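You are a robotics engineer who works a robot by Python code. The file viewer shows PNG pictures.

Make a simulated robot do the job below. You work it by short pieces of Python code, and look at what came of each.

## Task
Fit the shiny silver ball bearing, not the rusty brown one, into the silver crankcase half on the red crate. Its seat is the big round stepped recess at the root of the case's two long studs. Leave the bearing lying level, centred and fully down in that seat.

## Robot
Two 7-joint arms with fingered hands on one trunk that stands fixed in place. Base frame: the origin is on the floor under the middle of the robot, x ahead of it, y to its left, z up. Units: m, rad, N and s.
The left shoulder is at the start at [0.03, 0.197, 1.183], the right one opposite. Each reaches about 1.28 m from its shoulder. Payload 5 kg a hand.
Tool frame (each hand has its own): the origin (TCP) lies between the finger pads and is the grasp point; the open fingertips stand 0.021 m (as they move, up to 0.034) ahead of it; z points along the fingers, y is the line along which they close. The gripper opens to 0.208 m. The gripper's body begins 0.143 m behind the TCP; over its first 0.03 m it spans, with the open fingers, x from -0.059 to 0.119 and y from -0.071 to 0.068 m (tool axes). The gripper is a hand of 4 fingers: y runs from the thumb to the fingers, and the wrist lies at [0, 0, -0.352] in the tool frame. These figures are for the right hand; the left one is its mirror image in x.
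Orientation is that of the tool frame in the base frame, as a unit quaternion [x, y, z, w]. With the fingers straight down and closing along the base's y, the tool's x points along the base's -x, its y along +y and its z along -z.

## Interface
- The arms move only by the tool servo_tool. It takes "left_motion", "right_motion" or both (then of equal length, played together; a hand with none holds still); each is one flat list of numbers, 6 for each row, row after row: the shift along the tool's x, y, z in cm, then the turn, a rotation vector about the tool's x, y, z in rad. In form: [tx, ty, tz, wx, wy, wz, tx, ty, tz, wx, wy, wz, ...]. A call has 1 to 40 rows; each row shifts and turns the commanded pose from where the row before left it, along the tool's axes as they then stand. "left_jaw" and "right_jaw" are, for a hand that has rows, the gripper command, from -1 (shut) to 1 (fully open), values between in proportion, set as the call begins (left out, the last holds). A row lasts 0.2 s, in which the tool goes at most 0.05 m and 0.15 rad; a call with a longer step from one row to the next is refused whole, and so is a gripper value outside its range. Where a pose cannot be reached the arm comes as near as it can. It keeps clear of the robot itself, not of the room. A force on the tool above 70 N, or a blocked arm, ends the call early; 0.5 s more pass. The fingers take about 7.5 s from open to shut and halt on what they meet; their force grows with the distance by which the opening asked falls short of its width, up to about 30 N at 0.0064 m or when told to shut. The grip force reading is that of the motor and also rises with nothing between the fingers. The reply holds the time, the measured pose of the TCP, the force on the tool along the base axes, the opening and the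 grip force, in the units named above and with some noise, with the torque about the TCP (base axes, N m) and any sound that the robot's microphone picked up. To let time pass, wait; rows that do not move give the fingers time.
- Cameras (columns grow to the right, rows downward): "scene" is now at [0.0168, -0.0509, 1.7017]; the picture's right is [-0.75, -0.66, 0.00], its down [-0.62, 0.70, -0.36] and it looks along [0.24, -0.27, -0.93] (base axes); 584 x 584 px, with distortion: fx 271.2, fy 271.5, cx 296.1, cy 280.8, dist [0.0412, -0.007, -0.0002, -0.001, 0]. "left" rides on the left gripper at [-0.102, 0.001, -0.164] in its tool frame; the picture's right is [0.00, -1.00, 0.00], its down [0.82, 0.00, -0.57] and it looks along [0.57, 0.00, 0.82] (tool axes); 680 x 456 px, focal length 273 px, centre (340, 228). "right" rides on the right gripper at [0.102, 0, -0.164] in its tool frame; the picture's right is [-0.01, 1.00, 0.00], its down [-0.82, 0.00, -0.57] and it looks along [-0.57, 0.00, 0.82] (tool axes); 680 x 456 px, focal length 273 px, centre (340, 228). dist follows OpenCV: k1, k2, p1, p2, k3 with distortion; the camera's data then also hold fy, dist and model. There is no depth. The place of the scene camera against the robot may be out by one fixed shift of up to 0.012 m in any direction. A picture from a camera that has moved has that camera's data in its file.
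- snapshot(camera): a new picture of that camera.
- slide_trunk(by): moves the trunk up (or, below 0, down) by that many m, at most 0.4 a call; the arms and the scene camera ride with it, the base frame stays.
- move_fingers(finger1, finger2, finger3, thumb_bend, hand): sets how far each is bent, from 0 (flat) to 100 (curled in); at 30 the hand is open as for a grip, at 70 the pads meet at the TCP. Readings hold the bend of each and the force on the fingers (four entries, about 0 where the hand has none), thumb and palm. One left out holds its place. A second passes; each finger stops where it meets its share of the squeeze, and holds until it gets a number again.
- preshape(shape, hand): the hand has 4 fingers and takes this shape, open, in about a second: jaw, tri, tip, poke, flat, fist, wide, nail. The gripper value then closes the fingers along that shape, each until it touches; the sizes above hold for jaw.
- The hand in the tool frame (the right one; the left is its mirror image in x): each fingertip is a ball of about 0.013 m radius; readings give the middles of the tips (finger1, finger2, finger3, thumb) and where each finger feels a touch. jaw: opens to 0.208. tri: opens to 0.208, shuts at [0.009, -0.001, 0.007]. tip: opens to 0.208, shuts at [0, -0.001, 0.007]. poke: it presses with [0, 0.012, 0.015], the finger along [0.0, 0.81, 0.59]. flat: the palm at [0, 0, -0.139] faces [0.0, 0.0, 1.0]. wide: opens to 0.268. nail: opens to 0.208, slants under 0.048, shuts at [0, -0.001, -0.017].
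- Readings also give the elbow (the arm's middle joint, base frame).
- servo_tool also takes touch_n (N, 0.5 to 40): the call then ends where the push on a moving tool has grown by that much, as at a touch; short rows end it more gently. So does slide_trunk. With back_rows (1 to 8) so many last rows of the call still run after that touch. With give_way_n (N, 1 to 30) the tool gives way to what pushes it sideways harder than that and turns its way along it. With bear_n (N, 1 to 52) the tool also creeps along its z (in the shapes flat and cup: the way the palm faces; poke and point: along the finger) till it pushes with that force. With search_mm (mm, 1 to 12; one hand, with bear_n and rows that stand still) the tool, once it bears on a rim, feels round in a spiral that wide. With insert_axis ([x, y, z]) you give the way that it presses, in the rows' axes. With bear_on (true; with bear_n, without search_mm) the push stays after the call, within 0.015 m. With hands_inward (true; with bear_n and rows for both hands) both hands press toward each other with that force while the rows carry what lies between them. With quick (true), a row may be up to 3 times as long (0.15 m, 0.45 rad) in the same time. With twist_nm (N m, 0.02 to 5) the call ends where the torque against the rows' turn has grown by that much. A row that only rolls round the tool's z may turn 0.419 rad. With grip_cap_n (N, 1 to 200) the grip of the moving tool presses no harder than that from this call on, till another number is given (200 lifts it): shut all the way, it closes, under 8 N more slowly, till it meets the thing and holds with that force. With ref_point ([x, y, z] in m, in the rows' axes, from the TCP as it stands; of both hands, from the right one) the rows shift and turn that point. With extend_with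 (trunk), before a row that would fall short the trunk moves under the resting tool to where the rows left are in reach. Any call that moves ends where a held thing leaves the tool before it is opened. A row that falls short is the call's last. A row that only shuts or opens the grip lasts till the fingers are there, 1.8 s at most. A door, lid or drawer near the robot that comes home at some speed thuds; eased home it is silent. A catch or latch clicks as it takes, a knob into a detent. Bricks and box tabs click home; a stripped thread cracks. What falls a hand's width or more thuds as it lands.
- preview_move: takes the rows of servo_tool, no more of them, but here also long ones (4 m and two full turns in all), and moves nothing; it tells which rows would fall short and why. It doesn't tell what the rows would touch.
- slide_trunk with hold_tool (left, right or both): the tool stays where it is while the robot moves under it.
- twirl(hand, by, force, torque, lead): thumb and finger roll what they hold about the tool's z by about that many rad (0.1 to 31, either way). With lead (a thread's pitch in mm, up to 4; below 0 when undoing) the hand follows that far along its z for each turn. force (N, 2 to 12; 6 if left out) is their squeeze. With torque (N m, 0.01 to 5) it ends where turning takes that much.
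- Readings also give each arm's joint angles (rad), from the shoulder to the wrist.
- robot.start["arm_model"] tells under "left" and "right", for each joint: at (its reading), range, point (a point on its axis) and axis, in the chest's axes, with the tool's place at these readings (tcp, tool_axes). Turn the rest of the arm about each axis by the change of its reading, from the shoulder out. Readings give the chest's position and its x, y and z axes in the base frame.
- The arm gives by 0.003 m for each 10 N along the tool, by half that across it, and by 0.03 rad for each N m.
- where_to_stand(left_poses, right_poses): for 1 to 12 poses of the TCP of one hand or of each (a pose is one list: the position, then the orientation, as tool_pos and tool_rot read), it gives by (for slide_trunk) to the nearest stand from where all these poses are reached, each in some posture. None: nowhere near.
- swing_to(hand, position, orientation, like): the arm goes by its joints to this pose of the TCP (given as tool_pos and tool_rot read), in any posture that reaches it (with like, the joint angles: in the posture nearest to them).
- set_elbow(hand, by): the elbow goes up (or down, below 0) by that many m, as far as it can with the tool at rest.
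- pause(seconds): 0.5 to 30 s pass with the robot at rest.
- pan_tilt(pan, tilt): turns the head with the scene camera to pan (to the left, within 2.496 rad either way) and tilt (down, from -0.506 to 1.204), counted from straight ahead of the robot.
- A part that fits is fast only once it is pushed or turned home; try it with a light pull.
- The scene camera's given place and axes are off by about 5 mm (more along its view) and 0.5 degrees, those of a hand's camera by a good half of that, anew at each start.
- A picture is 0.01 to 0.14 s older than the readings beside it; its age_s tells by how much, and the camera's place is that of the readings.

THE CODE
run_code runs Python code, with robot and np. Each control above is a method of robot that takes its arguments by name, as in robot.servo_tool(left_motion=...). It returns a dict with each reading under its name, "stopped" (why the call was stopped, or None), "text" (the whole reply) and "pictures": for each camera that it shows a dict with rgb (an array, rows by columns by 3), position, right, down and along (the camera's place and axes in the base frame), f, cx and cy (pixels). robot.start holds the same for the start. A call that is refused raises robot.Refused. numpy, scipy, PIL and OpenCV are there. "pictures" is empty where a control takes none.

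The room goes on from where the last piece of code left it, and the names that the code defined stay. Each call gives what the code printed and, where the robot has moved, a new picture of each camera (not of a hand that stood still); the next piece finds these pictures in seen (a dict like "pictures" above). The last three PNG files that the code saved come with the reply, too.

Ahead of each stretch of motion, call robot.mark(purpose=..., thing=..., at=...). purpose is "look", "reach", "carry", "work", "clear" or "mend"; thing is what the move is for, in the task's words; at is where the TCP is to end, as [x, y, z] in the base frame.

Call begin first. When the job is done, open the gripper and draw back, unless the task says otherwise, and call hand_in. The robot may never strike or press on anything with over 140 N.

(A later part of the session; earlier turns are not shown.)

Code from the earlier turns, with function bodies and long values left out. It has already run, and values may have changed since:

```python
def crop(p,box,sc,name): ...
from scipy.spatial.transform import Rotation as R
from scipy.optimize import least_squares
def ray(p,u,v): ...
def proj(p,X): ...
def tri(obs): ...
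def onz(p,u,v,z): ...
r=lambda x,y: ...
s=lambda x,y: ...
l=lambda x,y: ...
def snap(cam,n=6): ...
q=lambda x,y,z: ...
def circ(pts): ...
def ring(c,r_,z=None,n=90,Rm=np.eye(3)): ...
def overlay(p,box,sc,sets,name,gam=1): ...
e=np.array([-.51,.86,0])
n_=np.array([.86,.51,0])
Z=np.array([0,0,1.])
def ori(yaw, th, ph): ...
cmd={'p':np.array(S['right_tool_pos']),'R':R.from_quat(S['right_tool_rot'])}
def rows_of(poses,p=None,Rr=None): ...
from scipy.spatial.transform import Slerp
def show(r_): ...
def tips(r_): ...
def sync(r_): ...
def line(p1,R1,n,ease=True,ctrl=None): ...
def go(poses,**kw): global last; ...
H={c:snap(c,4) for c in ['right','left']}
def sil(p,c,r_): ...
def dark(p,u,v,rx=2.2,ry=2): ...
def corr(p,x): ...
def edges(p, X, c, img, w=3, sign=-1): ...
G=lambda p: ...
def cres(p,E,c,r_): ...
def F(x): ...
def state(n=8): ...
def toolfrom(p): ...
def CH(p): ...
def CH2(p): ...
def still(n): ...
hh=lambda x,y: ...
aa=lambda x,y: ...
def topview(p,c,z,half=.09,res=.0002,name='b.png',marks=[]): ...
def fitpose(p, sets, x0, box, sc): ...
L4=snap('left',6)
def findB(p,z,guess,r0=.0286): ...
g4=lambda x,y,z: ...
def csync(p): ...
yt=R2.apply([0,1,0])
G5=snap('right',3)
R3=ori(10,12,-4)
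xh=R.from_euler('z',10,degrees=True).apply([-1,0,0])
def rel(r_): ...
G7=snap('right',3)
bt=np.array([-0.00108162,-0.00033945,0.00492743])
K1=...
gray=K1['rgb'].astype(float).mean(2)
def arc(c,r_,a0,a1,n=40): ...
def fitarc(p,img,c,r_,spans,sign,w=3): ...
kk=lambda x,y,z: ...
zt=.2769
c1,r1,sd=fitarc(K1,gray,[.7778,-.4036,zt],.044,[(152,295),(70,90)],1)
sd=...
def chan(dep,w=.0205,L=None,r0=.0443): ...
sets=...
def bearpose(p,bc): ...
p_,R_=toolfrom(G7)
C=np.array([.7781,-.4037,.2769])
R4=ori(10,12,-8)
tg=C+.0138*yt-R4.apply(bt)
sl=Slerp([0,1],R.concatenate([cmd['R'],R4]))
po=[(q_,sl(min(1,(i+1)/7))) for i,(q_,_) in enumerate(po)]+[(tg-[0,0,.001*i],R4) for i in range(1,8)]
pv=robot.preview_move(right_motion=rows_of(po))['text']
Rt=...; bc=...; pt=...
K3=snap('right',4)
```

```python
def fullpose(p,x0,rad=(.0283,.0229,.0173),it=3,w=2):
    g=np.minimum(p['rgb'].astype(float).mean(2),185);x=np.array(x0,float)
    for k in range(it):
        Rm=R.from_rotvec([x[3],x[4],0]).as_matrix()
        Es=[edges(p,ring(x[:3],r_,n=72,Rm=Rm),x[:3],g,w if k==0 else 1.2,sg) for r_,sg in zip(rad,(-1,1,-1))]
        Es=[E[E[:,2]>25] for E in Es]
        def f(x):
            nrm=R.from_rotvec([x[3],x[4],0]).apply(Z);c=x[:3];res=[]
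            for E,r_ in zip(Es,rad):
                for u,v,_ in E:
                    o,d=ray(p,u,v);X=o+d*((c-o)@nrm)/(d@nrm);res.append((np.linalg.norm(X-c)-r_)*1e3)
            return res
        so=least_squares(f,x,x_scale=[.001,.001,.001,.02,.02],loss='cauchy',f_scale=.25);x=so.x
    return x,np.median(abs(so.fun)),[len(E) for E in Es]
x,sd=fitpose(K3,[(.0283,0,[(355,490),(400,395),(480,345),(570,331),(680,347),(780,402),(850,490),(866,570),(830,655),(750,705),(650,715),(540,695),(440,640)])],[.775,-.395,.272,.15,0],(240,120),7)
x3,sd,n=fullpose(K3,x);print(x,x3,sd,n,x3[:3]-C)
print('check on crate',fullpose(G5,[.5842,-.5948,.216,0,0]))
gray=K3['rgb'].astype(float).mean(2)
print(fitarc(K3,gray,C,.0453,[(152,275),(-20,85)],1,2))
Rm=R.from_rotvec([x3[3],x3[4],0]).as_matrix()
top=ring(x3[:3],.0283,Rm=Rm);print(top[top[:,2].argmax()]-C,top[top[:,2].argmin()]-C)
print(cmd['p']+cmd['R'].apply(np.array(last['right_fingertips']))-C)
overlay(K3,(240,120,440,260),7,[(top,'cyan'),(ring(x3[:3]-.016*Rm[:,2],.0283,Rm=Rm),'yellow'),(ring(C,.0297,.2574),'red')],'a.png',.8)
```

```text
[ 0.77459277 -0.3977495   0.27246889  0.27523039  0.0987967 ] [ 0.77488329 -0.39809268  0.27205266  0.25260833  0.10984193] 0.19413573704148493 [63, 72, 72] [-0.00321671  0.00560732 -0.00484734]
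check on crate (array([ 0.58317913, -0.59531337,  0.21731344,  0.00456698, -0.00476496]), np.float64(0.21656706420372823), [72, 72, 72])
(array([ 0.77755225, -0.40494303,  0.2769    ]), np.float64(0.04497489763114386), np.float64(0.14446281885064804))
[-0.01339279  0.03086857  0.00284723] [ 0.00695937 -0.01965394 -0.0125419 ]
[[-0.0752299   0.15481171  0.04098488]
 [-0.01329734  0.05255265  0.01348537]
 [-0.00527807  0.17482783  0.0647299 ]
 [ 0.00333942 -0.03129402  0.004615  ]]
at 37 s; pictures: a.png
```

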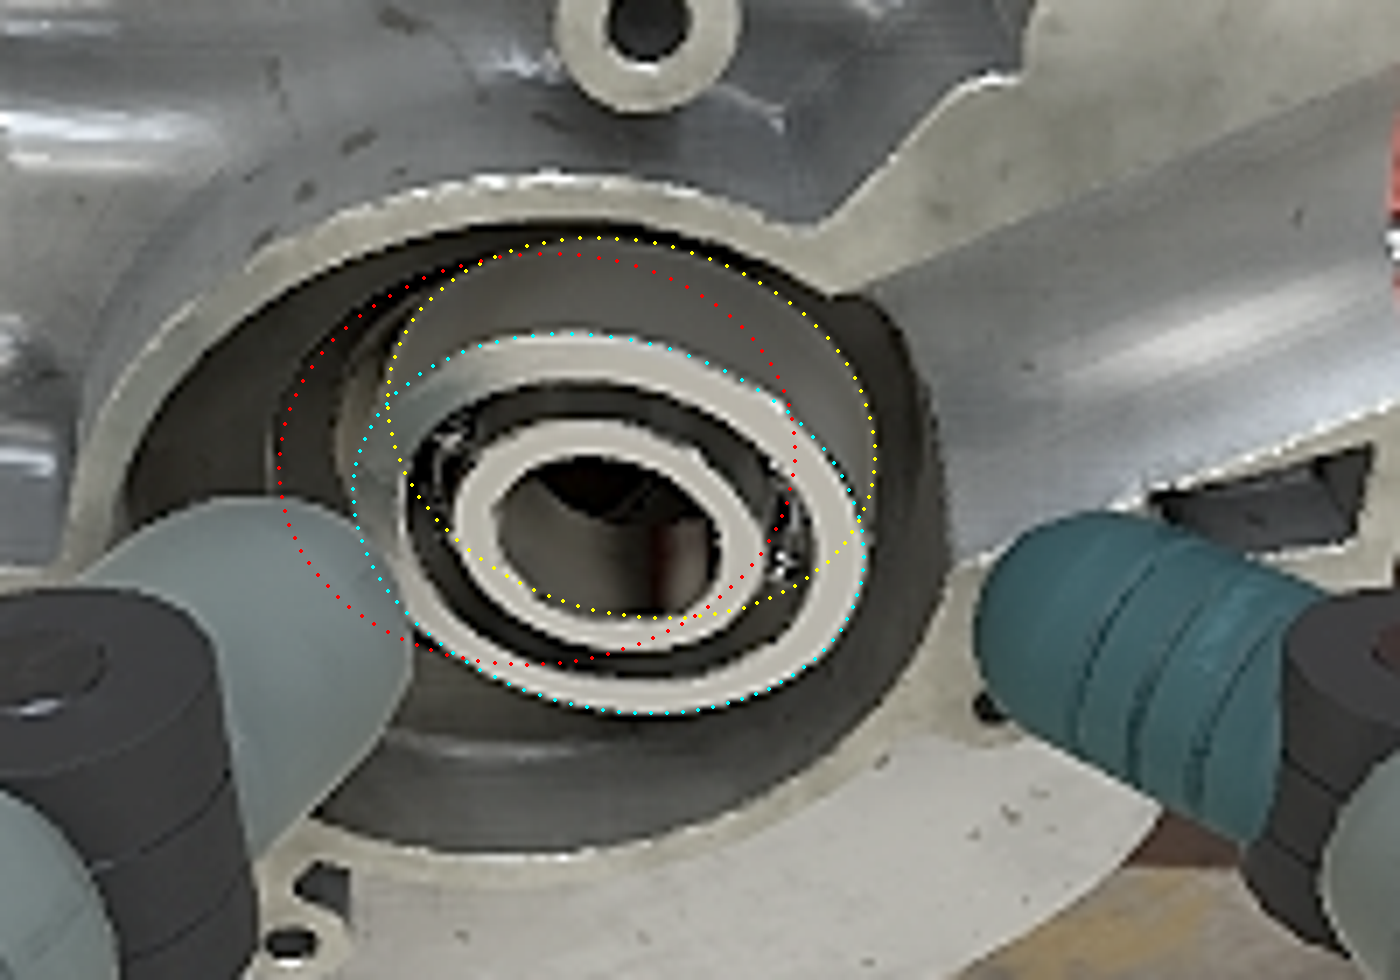

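```python
Cp=np.array([.7778,-.4046,0]);ft=np.array([0,.028,.008])
def W(u,v,z,ph):
    o=ori(10,12,ph);return (Cp+u*xh+v*yt+z*Z-o.apply(ft),o)
w1=np.array([.008,.042,.2905,-4]);w2=np.array([.008,.040,.2865,-2.5]);w3=np.array([.008,.036,.284,-1]);w4=np.array([.007,.031,.2825,1])
po=line(*W(*w1),6,ease=False)
for a,b,n in ((w1,w2,3),(w2,w3,3),(w3,w4,4)):po+=[W(*(a+(b-a)*i/n)) for i in range(1,n+1)]
robot.mark(purpose='work',thing='shiny silver ball bearing',at=[float(v) for v in po[-1][0]])
go(po,right_jaw=-0.69,touch_n=6)
print(last['text'].split('head pan')[1])
K4=snap('right',4);csync(K4)
print(cmd['p']+cmd['R'].apply(np.array(last['right_fingertips']))-C)
overlay(K4,(240,120,440,260),7,[(ring(C,.0453,n=40),'red'),(ring(C,.0283,.2665,n=40),'cyan')],'a.png',.8)
```

```text
t 40.8 stopped stopped in row 15 (right hand): the force on the tool changed by as much as was asked; the commanded pose now lies on the row's line, as far along as the tool got
  right_tool_pos [0.7655, -0.3954, 0.2951]
  right_tool_rot [-0.089, 0.99, 0.022, 0.103]
  right_wrist_force [-1.5, 3.9, 3.4]
  right_ft_torque [0.15, 0.06, 0.01]
  right_width 0.0326
  right_finger_force 0.1
  right_shape tip
  right_bend [0.0, 63.0, 0.0, 63.0]
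  right_finger forces [0.0, 5.1, 0.0, 0.0, 0.0, 0.1]
  right_fingertips [[0.0363, 0.1641, -0.0206], [-0.0005, 0.0291, 0.0093], [-0.0363, 0.1639, -0.0197], [-0.0002, -0.0319, 0.0048]]
  right_touch [None, [0.0033, 0.0245, 0.0167], None, None]
  right_joint angles [0.696, 1.646, 0.372, 0.918, -1.169, 0.463, -1.532]
  right_elbow [0.4053, -0.4428, 0.9766]
  chest position [0.0049, -0.0028, 1.1494]
  tips base [[0.6967, -0.2416, 0.3118], [0.7626, -0.3661, 0.2868], [0.7669, -0.2292, 0.3261], [0.7724, -0.4264, 0.2896]]
, tilt: [-0.845, 1.201]
stopped in row 15 (right hand): the force on the tool changed by as much as was asked; the commanded pose now lies on the row's line, as far along as the tool got
[[-0.0779442   0.16047471  0.03326251]
 [-0.01227484  0.03576087  0.00862016]
 [-0.00779786  0.17276081  0.04741005]
 [-0.00250638 -0.02454719  0.01159586]]
at 41 s; pictures: scene, right, a.png
```

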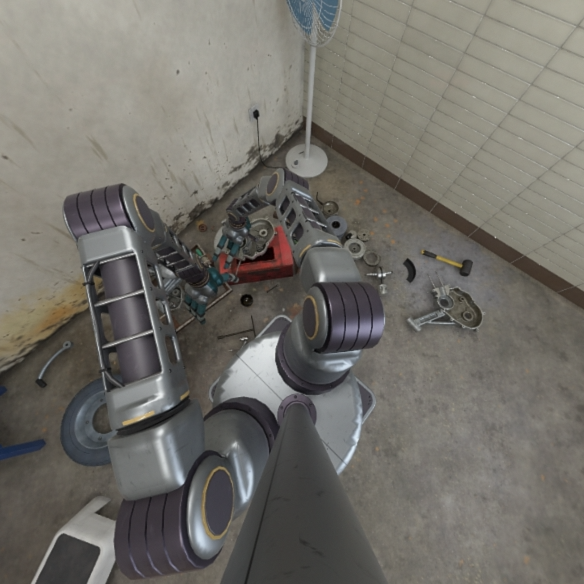

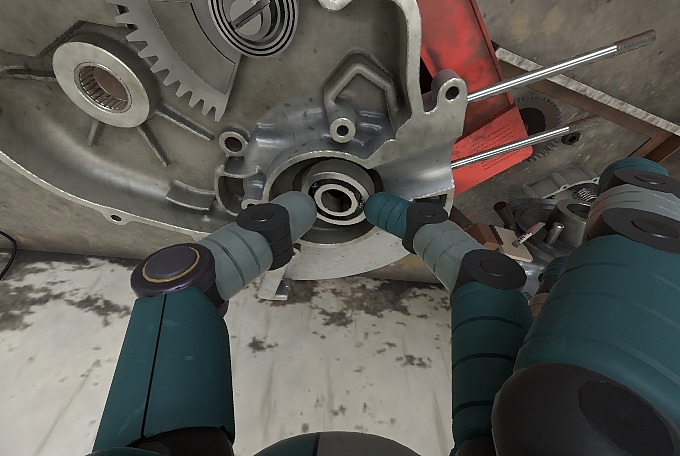

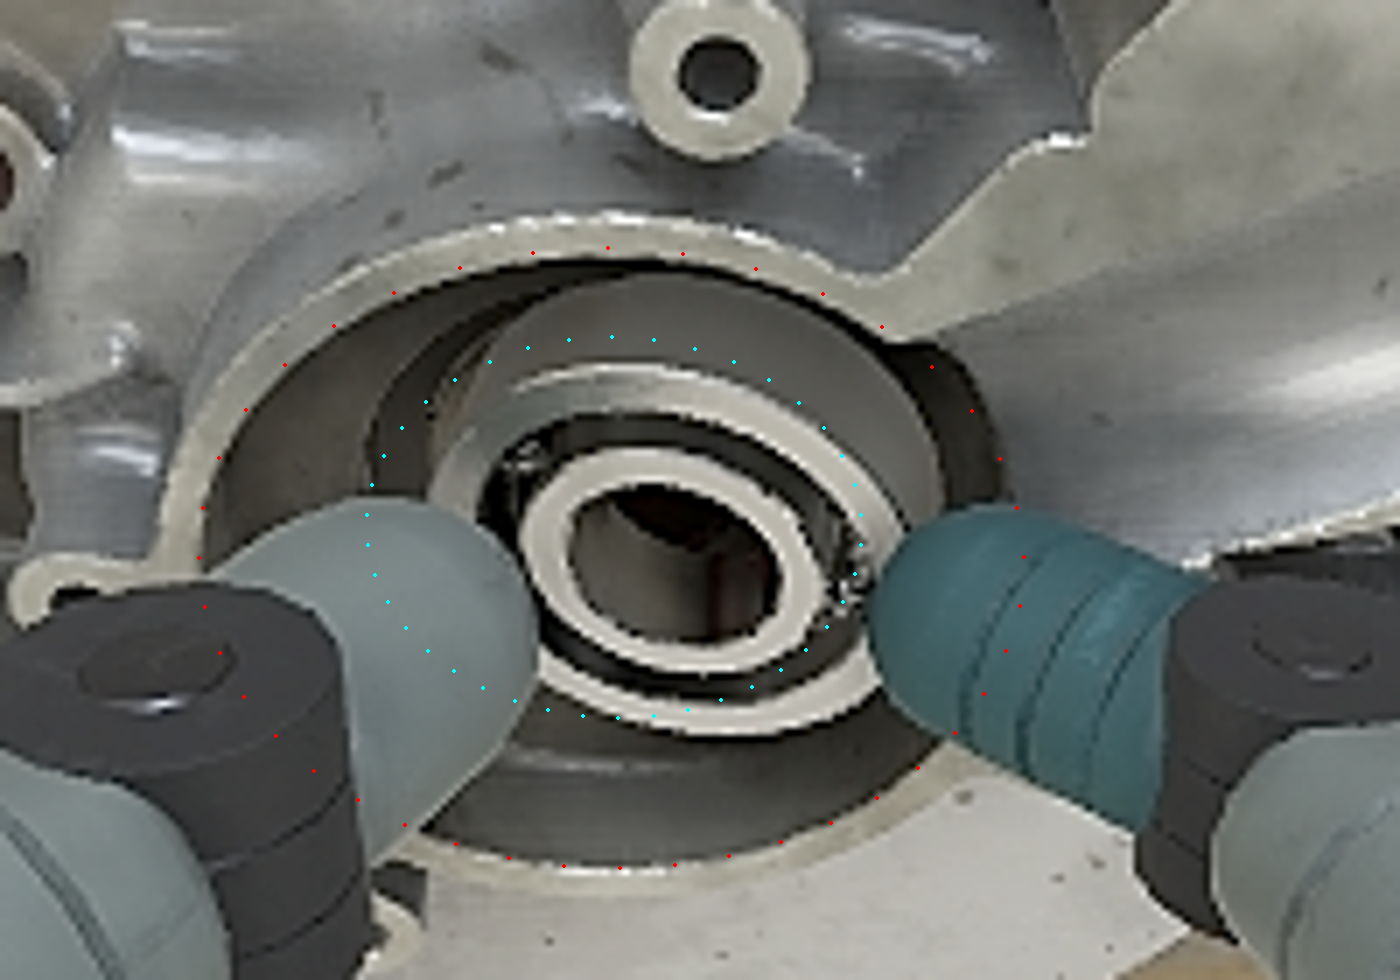

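```python
x4,sd,n=fullpose(K4,x3,w=3);print(x4,sd,n)
gray=K4['rgb'].astype(float).mean(2)
c4=fitarc(K4,gray,C,.0453,[(152,275),(-20,60)],1,2.5);print(c4)
for x_,c_ in ((x3,np.array([.77755,-.40494,.2769])),(x4,c4[0])):
    Rm=R.from_rotvec([x_[3],x_[4],0]).as_matrix()
    top=ring(x_[:3],.0283,Rm=Rm);bot=top-.016*Rm[:,2]
    print('centre',x_[:3]-c_,'high',top[top[:,2].argmax()]-c_,'low bottom',bot[bot[:,2].argmin()]-c_,np.degrees(np.hypot(*x_[3:])))
print('contact',cmd['p']+cmd['R'].apply(last['right_touch'][1])-c4[0],'ball',cmd['p']+cmd['R'].apply(ft)-c4[0])
L5=snap('left',4)
for p in (H['left'],L4,L5):print(dark(p,658.7,33.7,4,5),dark(p,555.5,131.5,3,3))
overlay(K4,(270,140,410,250),9,[(top,'cyan'),(bot,'yellow'),(ring(c4[0],.0297,.2574),'red'),(ring(c4[0],.0168,.2504),'magenta')],'a.png',.7)
```

```text
[ 0.77680651 -0.39769003  0.27076815  0.23479702  0.09851704] 0.18224304896605376 [50, 62, 72]
(array([ 0.77858229, -0.40399869,  0.2769    ]), np.float64(0.04486737851433495), np.float64(0.10352712176125885))
centre [-0.00266671  0.00684732 -0.00484734] high [-0.01284279  0.03210857  0.00284723] low bottom [ 0.00577404 -0.01442312 -0.02793872] 15.78248826551435
centre [-0.00177578  0.00630866 -0.00613185] high [-0.01202414  0.03170663  0.00099587] low bottom [ 0.00691328 -0.01537302 -0.02874368] 14.58909063049396
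contact [-0.01411259  0.03131947  0.00049278] ball [-0.01330092  0.03481579  0.00976354]
(np.float64(658.4448207455973), np.float64(34.05762596179412)) (np.float64(554.5649509692338), np.float64(130.22286178051934))
(np.float64(658.1095531133143), np.float64(33.85628861428368)) (np.float64(554.1821475307984), np.float64(130.05678622207483))
(np.float64(658.1510879281577), np.float64(33.90334204950026)) (np.float64(554.2184611841876), np.float64(130.0928106137069))
at 41 s; pictures: a.png
```

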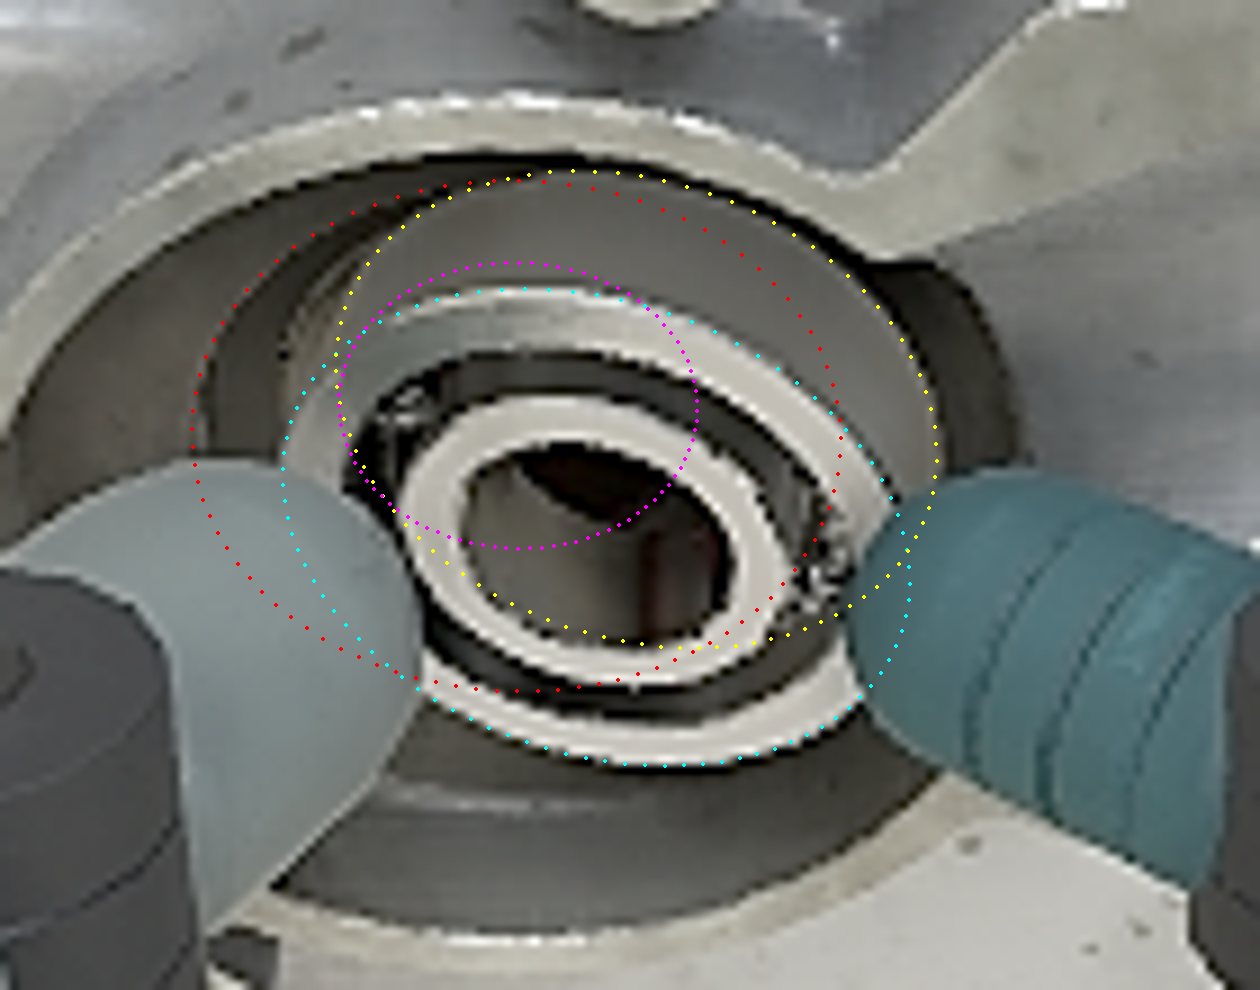

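```python
er=np.array([np.cos(np.radians(111)),np.sin(np.radians(111)),0])
f0=cmd['p']+cmd['R'].apply(ft);Rc=cmd['R']
def W2(dr,dz,dph):
    o=Rc*R.from_euler('x',dph,degrees=True);return (f0+dr*er+dz*Z-o.apply(ft),o)
ws=[np.array(w) for w in ([0,0,0],[.003,-.0033,0],[-.002,-.0042,2],[-.007,-.0062,5])]
po=[]
for a,b,n in zip(ws[:-1],ws[1:],(4,5,5)):po+=[W2(*(a+(b-a)*i/n)) for i in range(1,n+1)]
robot.mark(purpose='work',thing='shiny silver ball bearing',at=[float(v) for v in po[-1][0]])
go(po,touch_n=7)
print(last['text'].split('head pan')[1])
K5=snap('right',4);csync(K5)
print(cmd['p']+cmd['R'].apply(np.array(last['right_fingertips']))-C)
overlay(K5,(240,120,440,260),7,[(ring(C,.0453,n=40),'red'),(ring(C,.0283,.2665,n=40),'cyan')],'a.png',.8)
```

```text
t 43.1 stopped stopped in row 9 (right hand): the force on the tool changed by as much as was asked; the commanded pose now lies on the row's line, as far along as the tool got
  right_tool_pos [0.7652, -0.3933, 0.2938]
  right_tool_rot [-0.089, 0.991, 0.011, 0.104]
  right_wrist_force [-0.9, 3.2, 5.4]
  right_ft_torque [0.17, 0.02, 0.03]
  right_width 0.0309
  right_finger_force 0.1
  right_shape tip
  right_bend [0.0, 64.0, 0.0, 63.0]
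  right_finger forces [0.0, 5.6, 0.0, 0.1, 0.1, 0.0]
  right_fingertips [[0.0363, 0.1641, -0.0206], [0.0002, 0.028, 0.0092], [-0.0363, 0.1639, -0.0197], [-0.0002, -0.0319, 0.0048]]
  right_touch [None, [0.0032, 0.0213, 0.0173], None, None]
  right_joint angles [0.672, 1.635, 0.326, 0.944, -1.194, 0.431, -1.461]
  right_elbow [0.409, -0.4392, 0.9864]
  chest position [0.0048, -0.0028, 1.1494]
  tips base [[0.6968, -0.239, 0.3069], [0.7619, -0.3654, 0.2849], [0.7669, -0.2265, 0.3212], [0.7721, -0.4245, 0.289]]
, tilt: [-0.845, 1.201]
stopped in row 9 (right hand): the force on the tool changed by as much as was asked; the commanded pose now lies on the row's line, as far along as the tool got
[[-0.07849026  0.16343409  0.03012926]
 [-0.01351592  0.03688947  0.00823737]
 [-0.0083899   0.17581692  0.04441967]
 [-0.00342331 -0.02216597  0.01249461]]
at 43 s; pictures: scene, a.png
```

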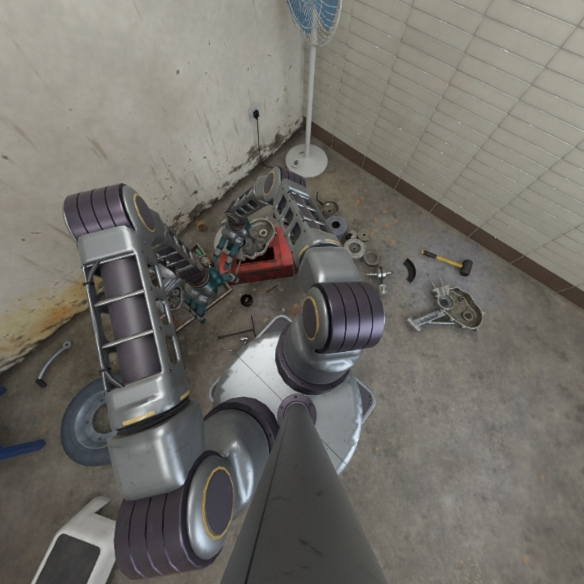

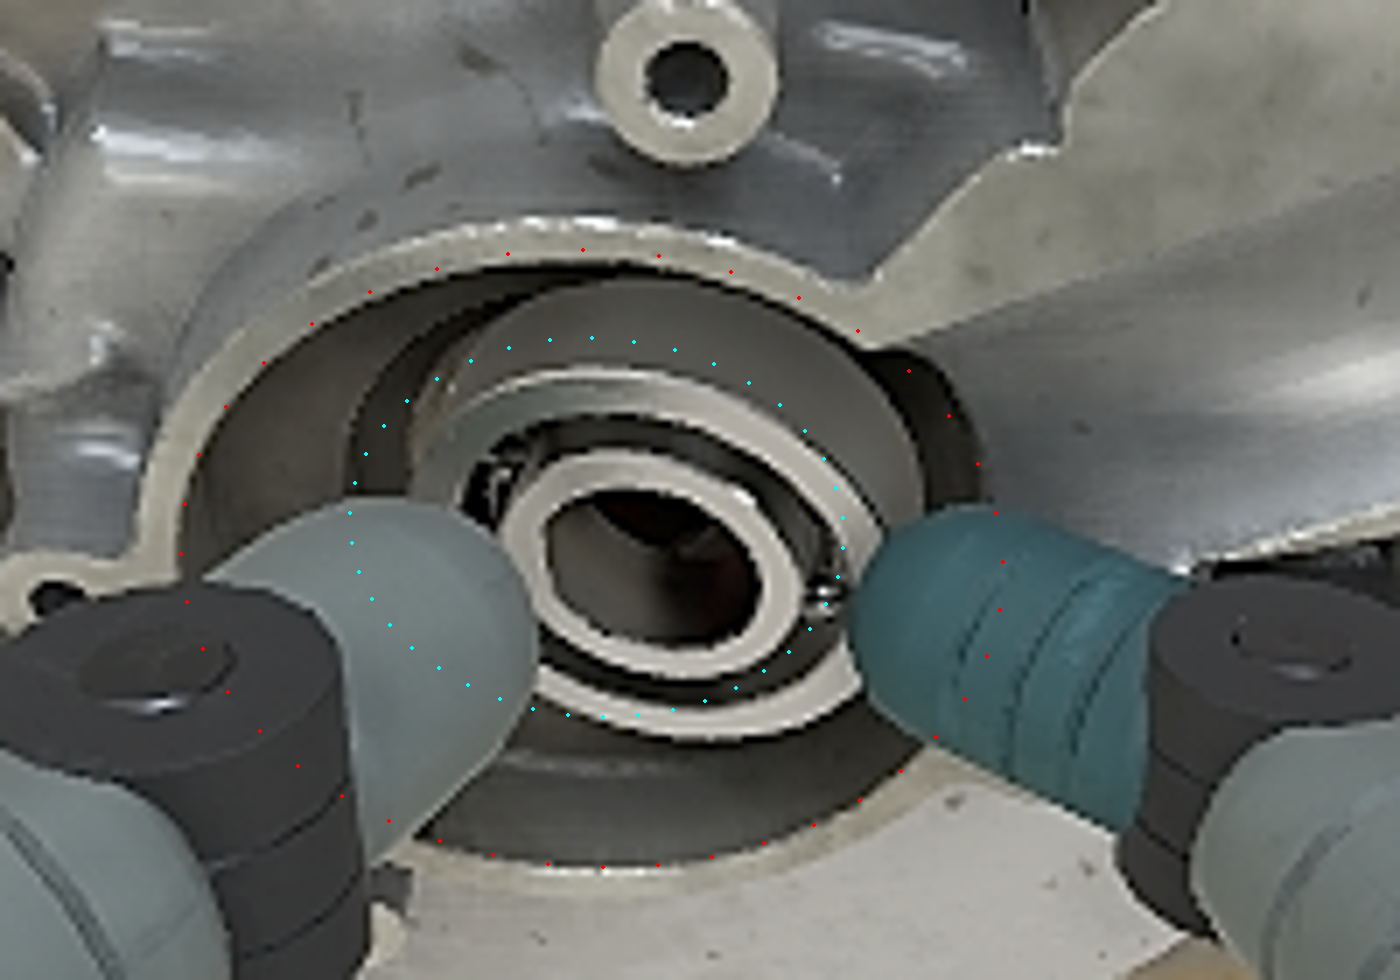

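```python
def report(p,x0):
    x_,sd,n=fullpose(p,x0,w=3)
    c_=fitarc(p,p['rgb'].astype(float).mean(2),C,.0453,[(152,275),(-20,60)],1,2.5)[0]
    Rm=R.from_rotvec([x_[3],x_[4],0]).as_matrix();top=ring(x_[:3],.0283,Rm=Rm);bot=top-.016*Rm[:,2]
    print('fit',sd,n,'rim',c_,'\ncentre',(x_[:3]-c_).round(4),'high',(top[top[:,2].argmax()]-c_).round(4),'low bottom',(bot[bot[:,2].argmin()]-c_).round(4),'tilt',np.degrees(np.hypot(*x_[3:])))
    print('tips',(cmd['p']+cmd['R'].apply(np.array(last['right_fingertips']))-c_).round(4).tolist())
    overlay(p,(260,130,420,250),8,[(top[::2],'cyan'),(bot[::2],'yellow'),(ring(c_,.0297,.2574,n=40),'red')],'a.png',.7)
    return x_
f0=cmd['p']+cmd['R'].apply(ft);Rc=cmd['R']
po=[W2(.004*i/5,-.0015*i/5,0) for i in range(1,6)]
robot.mark(purpose='work',thing='shiny silver ball bearing',at=[float(v) for v in po[-1][0]])
go(po,touch_n=8)
K6=snap('right',4);csync(K6);x6=report(K6,x4)
```

```text
t 44.6 stopped None
  right_tool_pos [0.7643, -0.3909, 0.292]
  right_tool_rot [-0.087, 0.991, 0.009, 0.105]
  right_wrist_force [0.8, -0.5, 3.4]
  right_ft_torque [0.06, 0.0, 0.0]
  right_width 0.0323
  right_finger_force 0.1
  right_shape tip
  right_bend [0.0, 65.0, 0.0, 63.0]
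  right_finger forces [0.0, 4.6, 0.0, 0.0, 0.1, 0.0]
  right_fingertips [[0.0363, 0.1641, -0.0206], [-0.0001, 0.0261, 0.0062], [-0.0363, 0.1639, -0.0197], [-0.0002, -0.0319, 0.0048]]
  right_touch [None, [-0.0023, 0.0264, 0.0175], None, None]
  right_joint angles [0.665, 1.635, 0.312, 0.949, -1.201, 0.421, -1.438]
  right_elbow [0.411, -0.4397, 0.9867]
  chest position [0.005, -0.003, 1.1494]
  tips base [[0.6965, -0.2362, 0.3045], [0.7611, -0.365, 0.2859], [0.7666, -0.224, 0.3188], [0.771, -0.4221, 0.2874]]
fit 0.176751634327732 [48, 54, 57] rim [ 0.77832581 -0.40370504  0.2769    ] 
centre [-0.0026  0.005  -0.0045] high [-0.0147  0.0299  0.001 ] low bottom [ 0.0082 -0.0172 -0.0257] tilt 11.216385428332467
tips [[-0.0797, 0.1662, 0.0268], [-0.0151, 0.0375, 0.0085], [-0.0096, 0.1784, 0.0411], [-0.0052, -0.0197, 0.01]]
at 45 s; pictures: scene, a.png
```

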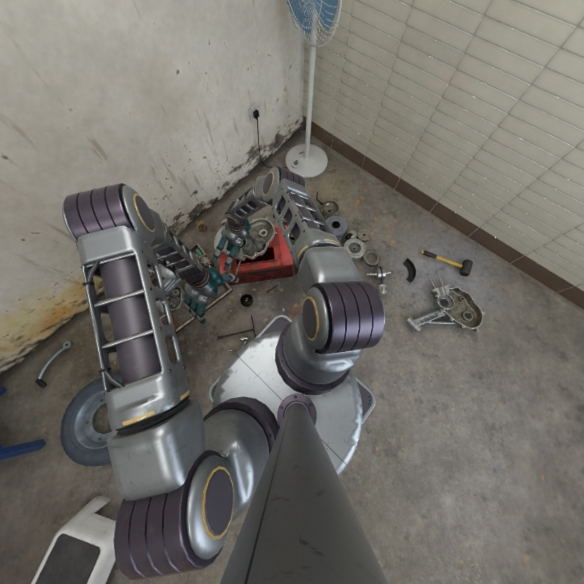

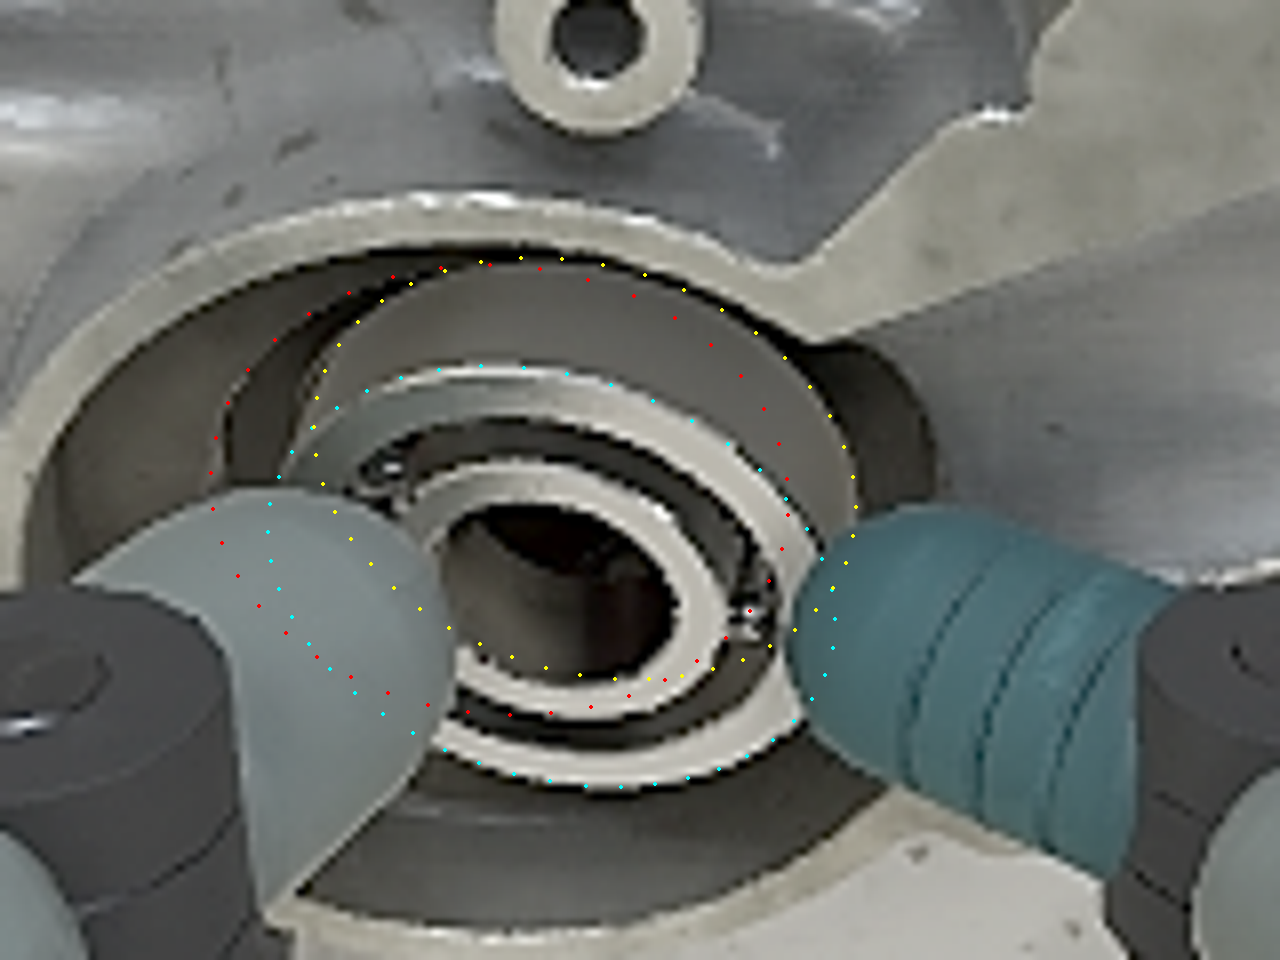

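```python
er=np.array([np.cos(np.radians(113)),np.sin(np.radians(113)),0])
f0=cmd['p']+cmd['R'].apply(ft);Rc=cmd['R']
po=[W2(-.011*i/10,-.0025*i/10,3*i/10) for i in range(1,11)]
robot.mark(purpose='work',thing='shiny silver ball bearing',at=[float(v) for v in po[-1][0]])
go(po,touch_n=7)
print(last['text'].split('head pan')[1])
K7=snap('right',4);csync(K7);x7=report(K7,[*C[:2],.2665,0,0])
```

```text
t 47.0 stopped None
  right_tool_pos [0.7686, -0.401, 0.289]
  right_tool_rot [-0.086, 0.99, -0.013, 0.108]
  right_wrist_force [-0.8, -0.8, 0.3]
  right_ft_torque [0.04, 0.0, 0.03]
  right_width 0.0329
  right_finger_force 0.1
  right_shape tip
  right_bend [0.0, 64.0, 0.0, 63.0]
  right_finger forces [0.0, 2.0, 0.1, 0.0, 0.1, 0.0]
  right_fingertips [[0.0363, 0.1641, -0.0206], [-0.0005, 0.0291, 0.0084], [-0.0363, 0.1639, -0.0197], [-0.0002, -0.0319, 0.0048]]
  right_touch [None, [-0.0029, 0.0419, 0.0138], None, None]
  right_joint angles [0.625, 1.632, 0.244, 0.948, -1.236, 0.393, -1.344]
  right_elbow [0.419, -0.4243, 0.9902]
  chest position [0.0052, -0.003, 1.1494]
  tips base [[0.7017, -0.2455, 0.2941], [0.766, -0.3723, 0.2796], [0.7718, -0.2332, 0.3087], [0.7752, -0.4324, 0.2858]]
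, tilt: [-0.845, 1.201]
fit 0.19306630855857843 [46, 56, 72] rim [ 0.77960334 -0.40447788  0.2769    ] 
centre [-0.0001  0.0004 -0.0105] high [ 0.0158  0.0239 -0.0101] low bottom [-0.0157 -0.0228 -0.027 ] tilt 0.9164443370716552
tips [[-0.0754, 0.1575, 0.018], [-0.0115, 0.0305, 0.0041], [-0.0053, 0.1697, 0.0326], [-0.0025, -0.0296, 0.0105]]
at 47 s; pictures: scene, right, a.png
```

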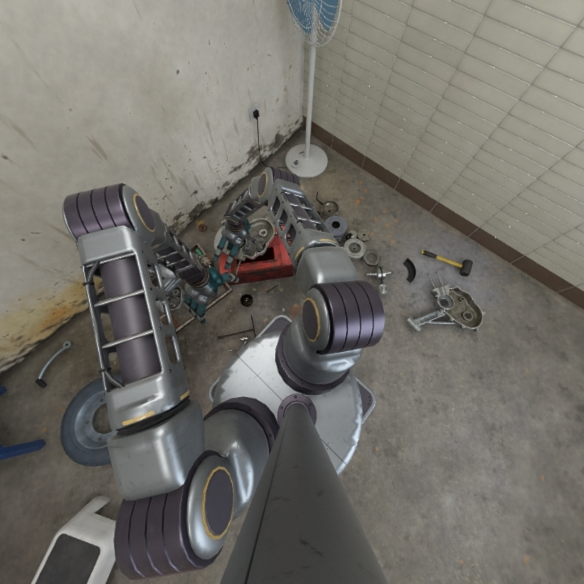

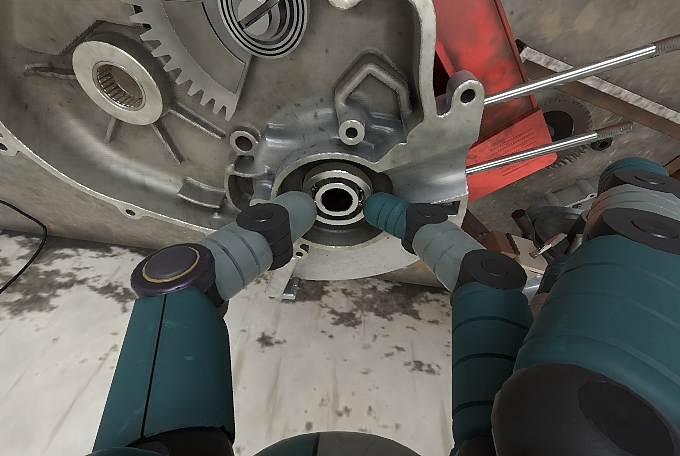

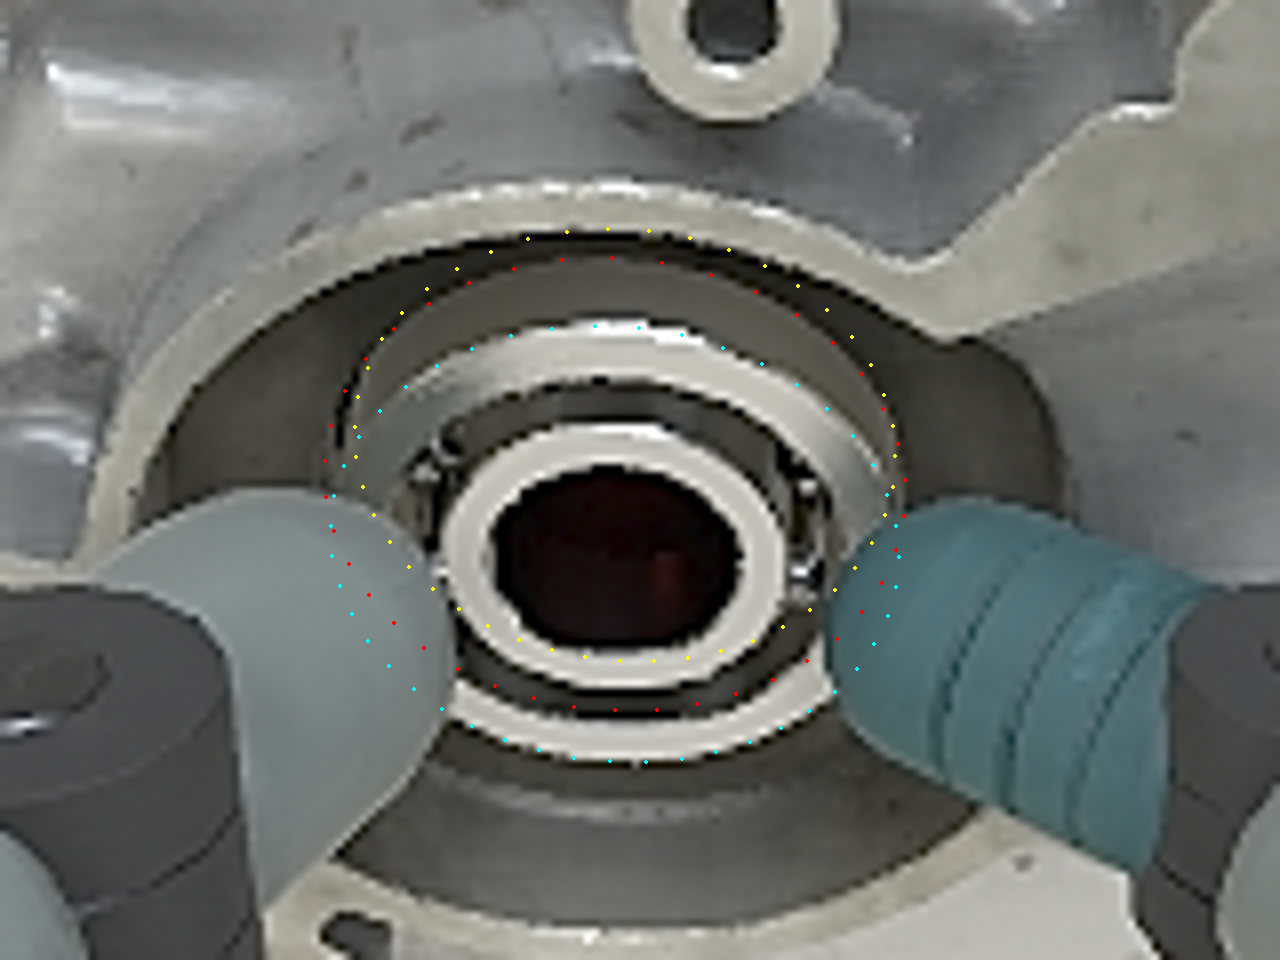

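```python
R5=ori(10,12,0)
pp=np.array([x7[0],x7[1],.2664])-R5.apply([.008,-.0045,.0232])
robot.mark(purpose='work',thing='shiny silver ball bearing',at=[float(v) for v in pp])
print(cmd['p'],pp)
po=line(pp+[0,0,.002],R5,5,ease=False,ctrl=[cmd['p']+[0,0,.005]])+[(pp+[0,0,.002-.001*i],R5) for i in range(1,12)]
go(po,right_jaw=-0.81,touch_n=13)
print(last['text'].split('head pan')[1])
K8=snap('right',4);csync(K8);x8=report(K8,x7)
```

```text
[ 0.77058361 -0.40265025  0.29052391] [ 0.78171067 -0.39908821  0.29075632]
t 50.3 stopped stopped in row 14 (right hand): the force on the tool changed by as much as was asked; the commanded pose now lies on the row's line, as far along as the tool got
  right_tool_pos [0.7814, -0.3977, 0.2911]
  right_tool_rot [-0.09, 0.991, 0.002, 0.103]
  right_wrist_force [-0.8, 0.8, 4.1]
  right_ft_torque [-0.11, 0.04, -0.01]
  right_width 0.0192
  right_finger_force 0.0
  right_shape tip
  right_bend [0.0, 67.0, 0.0, 67.0]
  right_finger forces [0.0, 0.0, 0.0, 0.1, 4.3, 0.1]
  right_fingertips [[0.0363, 0.1641, -0.0206], [0.0006, 0.0222, 0.0081], [-0.0363, 0.1639, -0.0197], [0.0002, -0.0255, 0.0059]]
  right_touch [None, None, None, [0.0089, -0.029, 0.0234]]
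  right_joint angles [0.654, 1.676, 0.346, 0.853, -1.166, 0.471, -1.513]
  right_elbow [0.412, -0.425, 0.9702]
  chest position [0.005, -0.0028, 1.1494]
  tips base [[0.7129, -0.2432, 0.3015], [0.7785, -0.3758, 0.2827], [0.7831, -0.2304, 0.3154], [0.787, -0.4227, 0.2857]]
, tilt: [-0.845, 1.201]
stopped in row 14 (right hand): the force on the tool changed by as much as was asked; the commanded pose now lies on the row's line, as far along as the tool got
fit 0.23555365815763724 [48, 53, 65] rim [ 0.77884448 -0.40332302  0.2769    ] 
centre [-0.0007  0.0004 -0.01  ] high [ 0.0003  0.0287 -0.0097] low bottom [-0.0017 -0.0277 -0.0263] tilt 0.6442008745789327
tips [[-0.0642, 0.1598, 0.024], [0.0012, 0.0271, 0.0053], [0.006, 0.1725, 0.0379], [0.0096, -0.0198, 0.0083]]
at 50 s; pictures: scene, right, a.png
```

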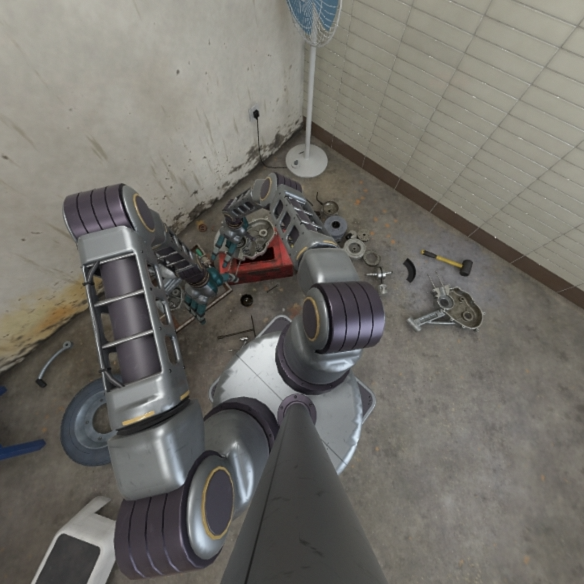

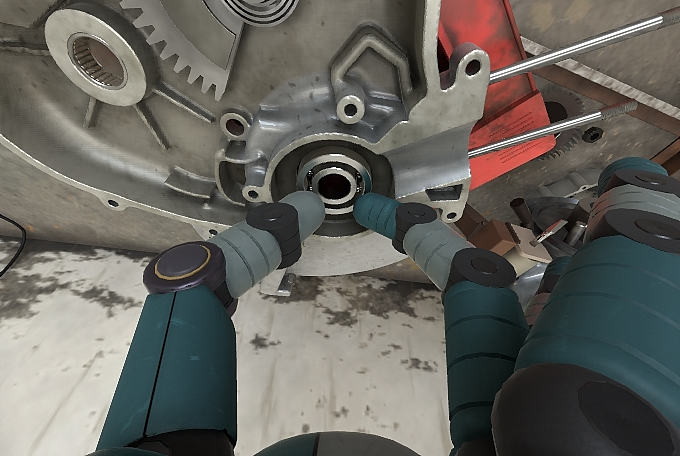

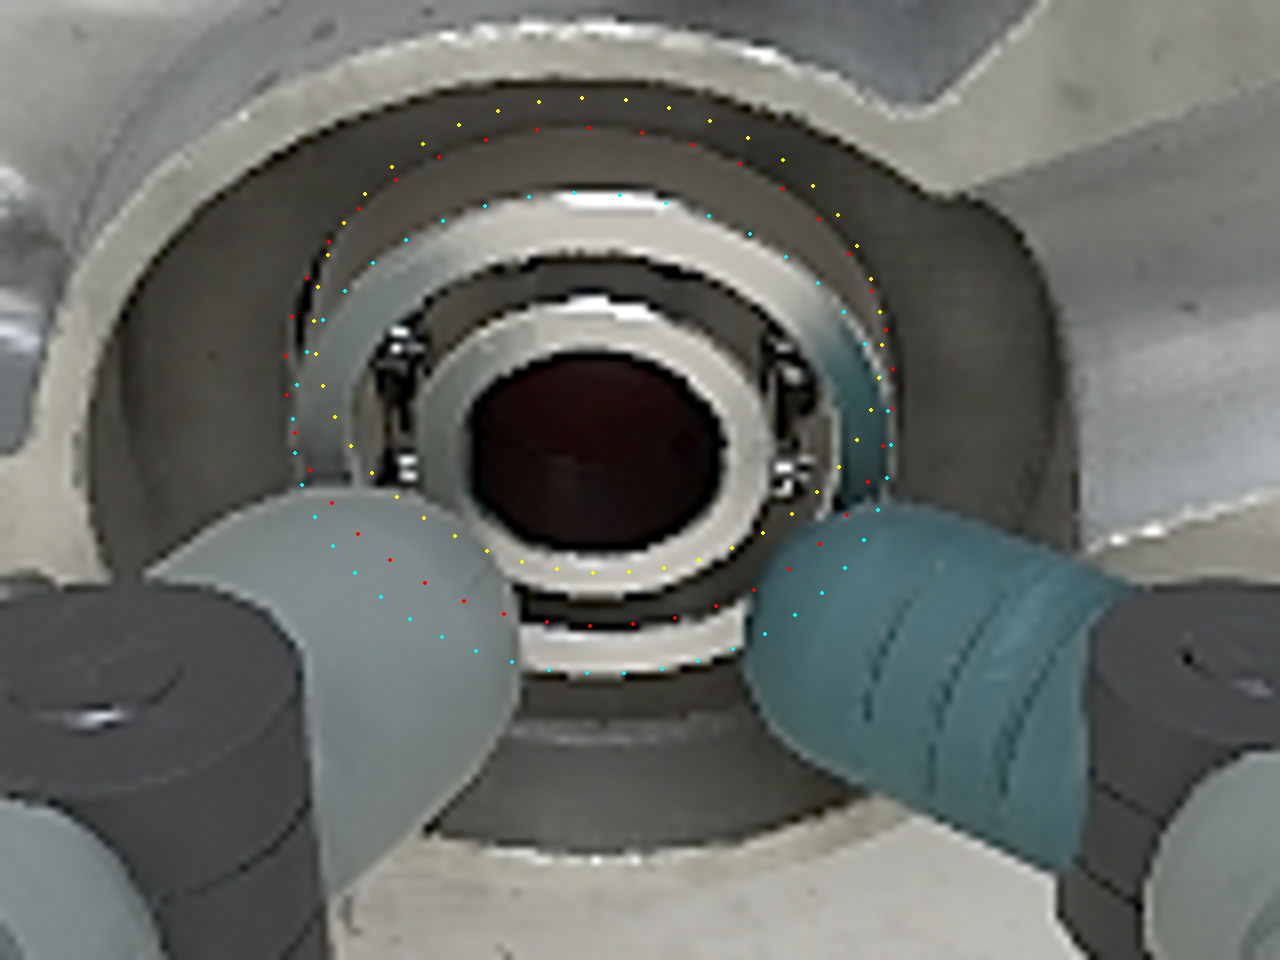

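```python
end=np.array([.73,-.43,.44]);p0=cmd['p'].copy()
robot.mark(purpose='clear',thing='shiny silver ball bearing',at=[float(v) for v in end])
st=np.array([.5,.85,1,1.1,1.2,1.25,1.25,1.25,1.2,1.1,1,.9,.75,.6,.4,.2]);us=np.cumsum(st)/st.sum()
c_=p0+[0,0,.12]
po=[((1-u)**2*p0+2*u*(1-u)*c_+u*u*end,cmd['R']) for u in us]
go(po,right_jaw=1)
```

```text
t 53.9 stopped None
  right_tool_pos [0.7257, -0.431, 0.4381]
  right_tool_rot [-0.089, 0.991, 0.009, 0.103]
  right_wrist_force [0.6, -1.4, -0.6]
  right_ft_torque [-0.02, 0.0, 0.03]
  right_width 0.2071
  right_finger_force 0.2
  right_shape tip
  right_bend [0.0, 30.0, 0.0, 30.0]
  right_finger forces [0.0, 0.1, 0.0, 0.0, 0.1, 0.0]
  right_fingertips [[0.0363, 0.1641, -0.0206], [0.0002, 0.1175, 0.0073], [-0.0363, 0.1639, -0.0197], [0.0002, -0.1188, 0.0056]]
  right_joint angles [0.661, 1.262, 0.22, 1.396, -1.236, 0.353, -1.265]
  right_elbow [0.406, -0.495, 1.1523]
  chest position [0.0062, -0.0025, 1.1478]
  tips base [[0.6573, -0.2766, 0.4507], [0.7061, -0.3152, 0.4309], [0.7275, -0.2641, 0.4648], [0.7478, -0.5477, 0.4326]]
at 54 s; pictures: scene, right
```

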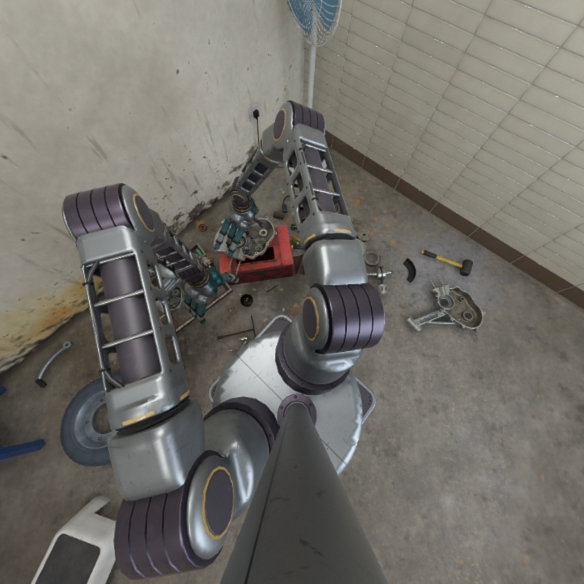

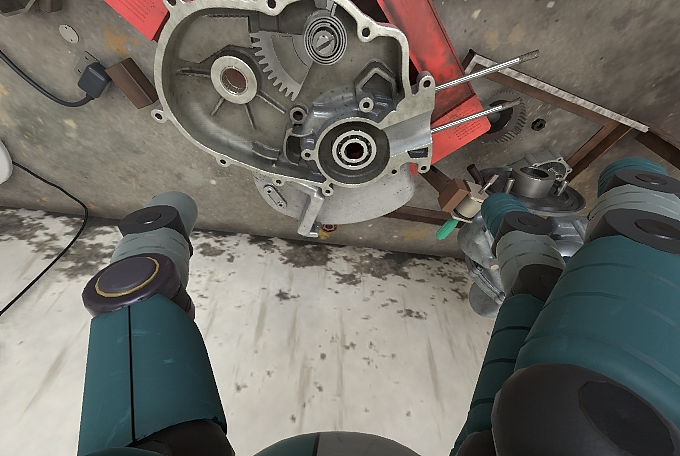

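```python
K9=snap('right',5)
c9=fitarc(K9,K9['rgb'].astype(float).mean(2),C,.0453,[(152,445)],1,3);print(c9)
x9=fullpose(K9,[*c9[0][:2],.2665,0,0],w=1.5);print(x9,x9[0][:3]-c9[0],np.degrees(np.hypot(*x9[0][3:])))
overlay(K9,(300,100,410,200),10,[(ring(c9[0],.0283,.2665,n=40),'cyan'),(ring(c9[0],.0453,n=40),'red')],'a.png',.8)
L9=snap('left',4);print(dark(L9,658.7,33.7,4,5),dark(L9,555.5,131.5,3,3))
```

```text
(array([ 0.77641137, -0.40516056,  0.2769    ]), np.float64(0.04480614253866066), np.float64(0.10914725527272205))
(array([ 0.77702486, -0.40434136,  0.26516292, -0.00166885,  0.00996532]), np.float64(0.17814725771348427), [72, 72, 72]) [ 0.00061348  0.00081921 -0.01173708] 0.5789215241809742
(np.float64(659.1659165788512), np.float64(33.09565883887819)) (np.float64(555.1837205569923), np.float64(130.0020242512422))
at 54 s; pictures: a.png
```

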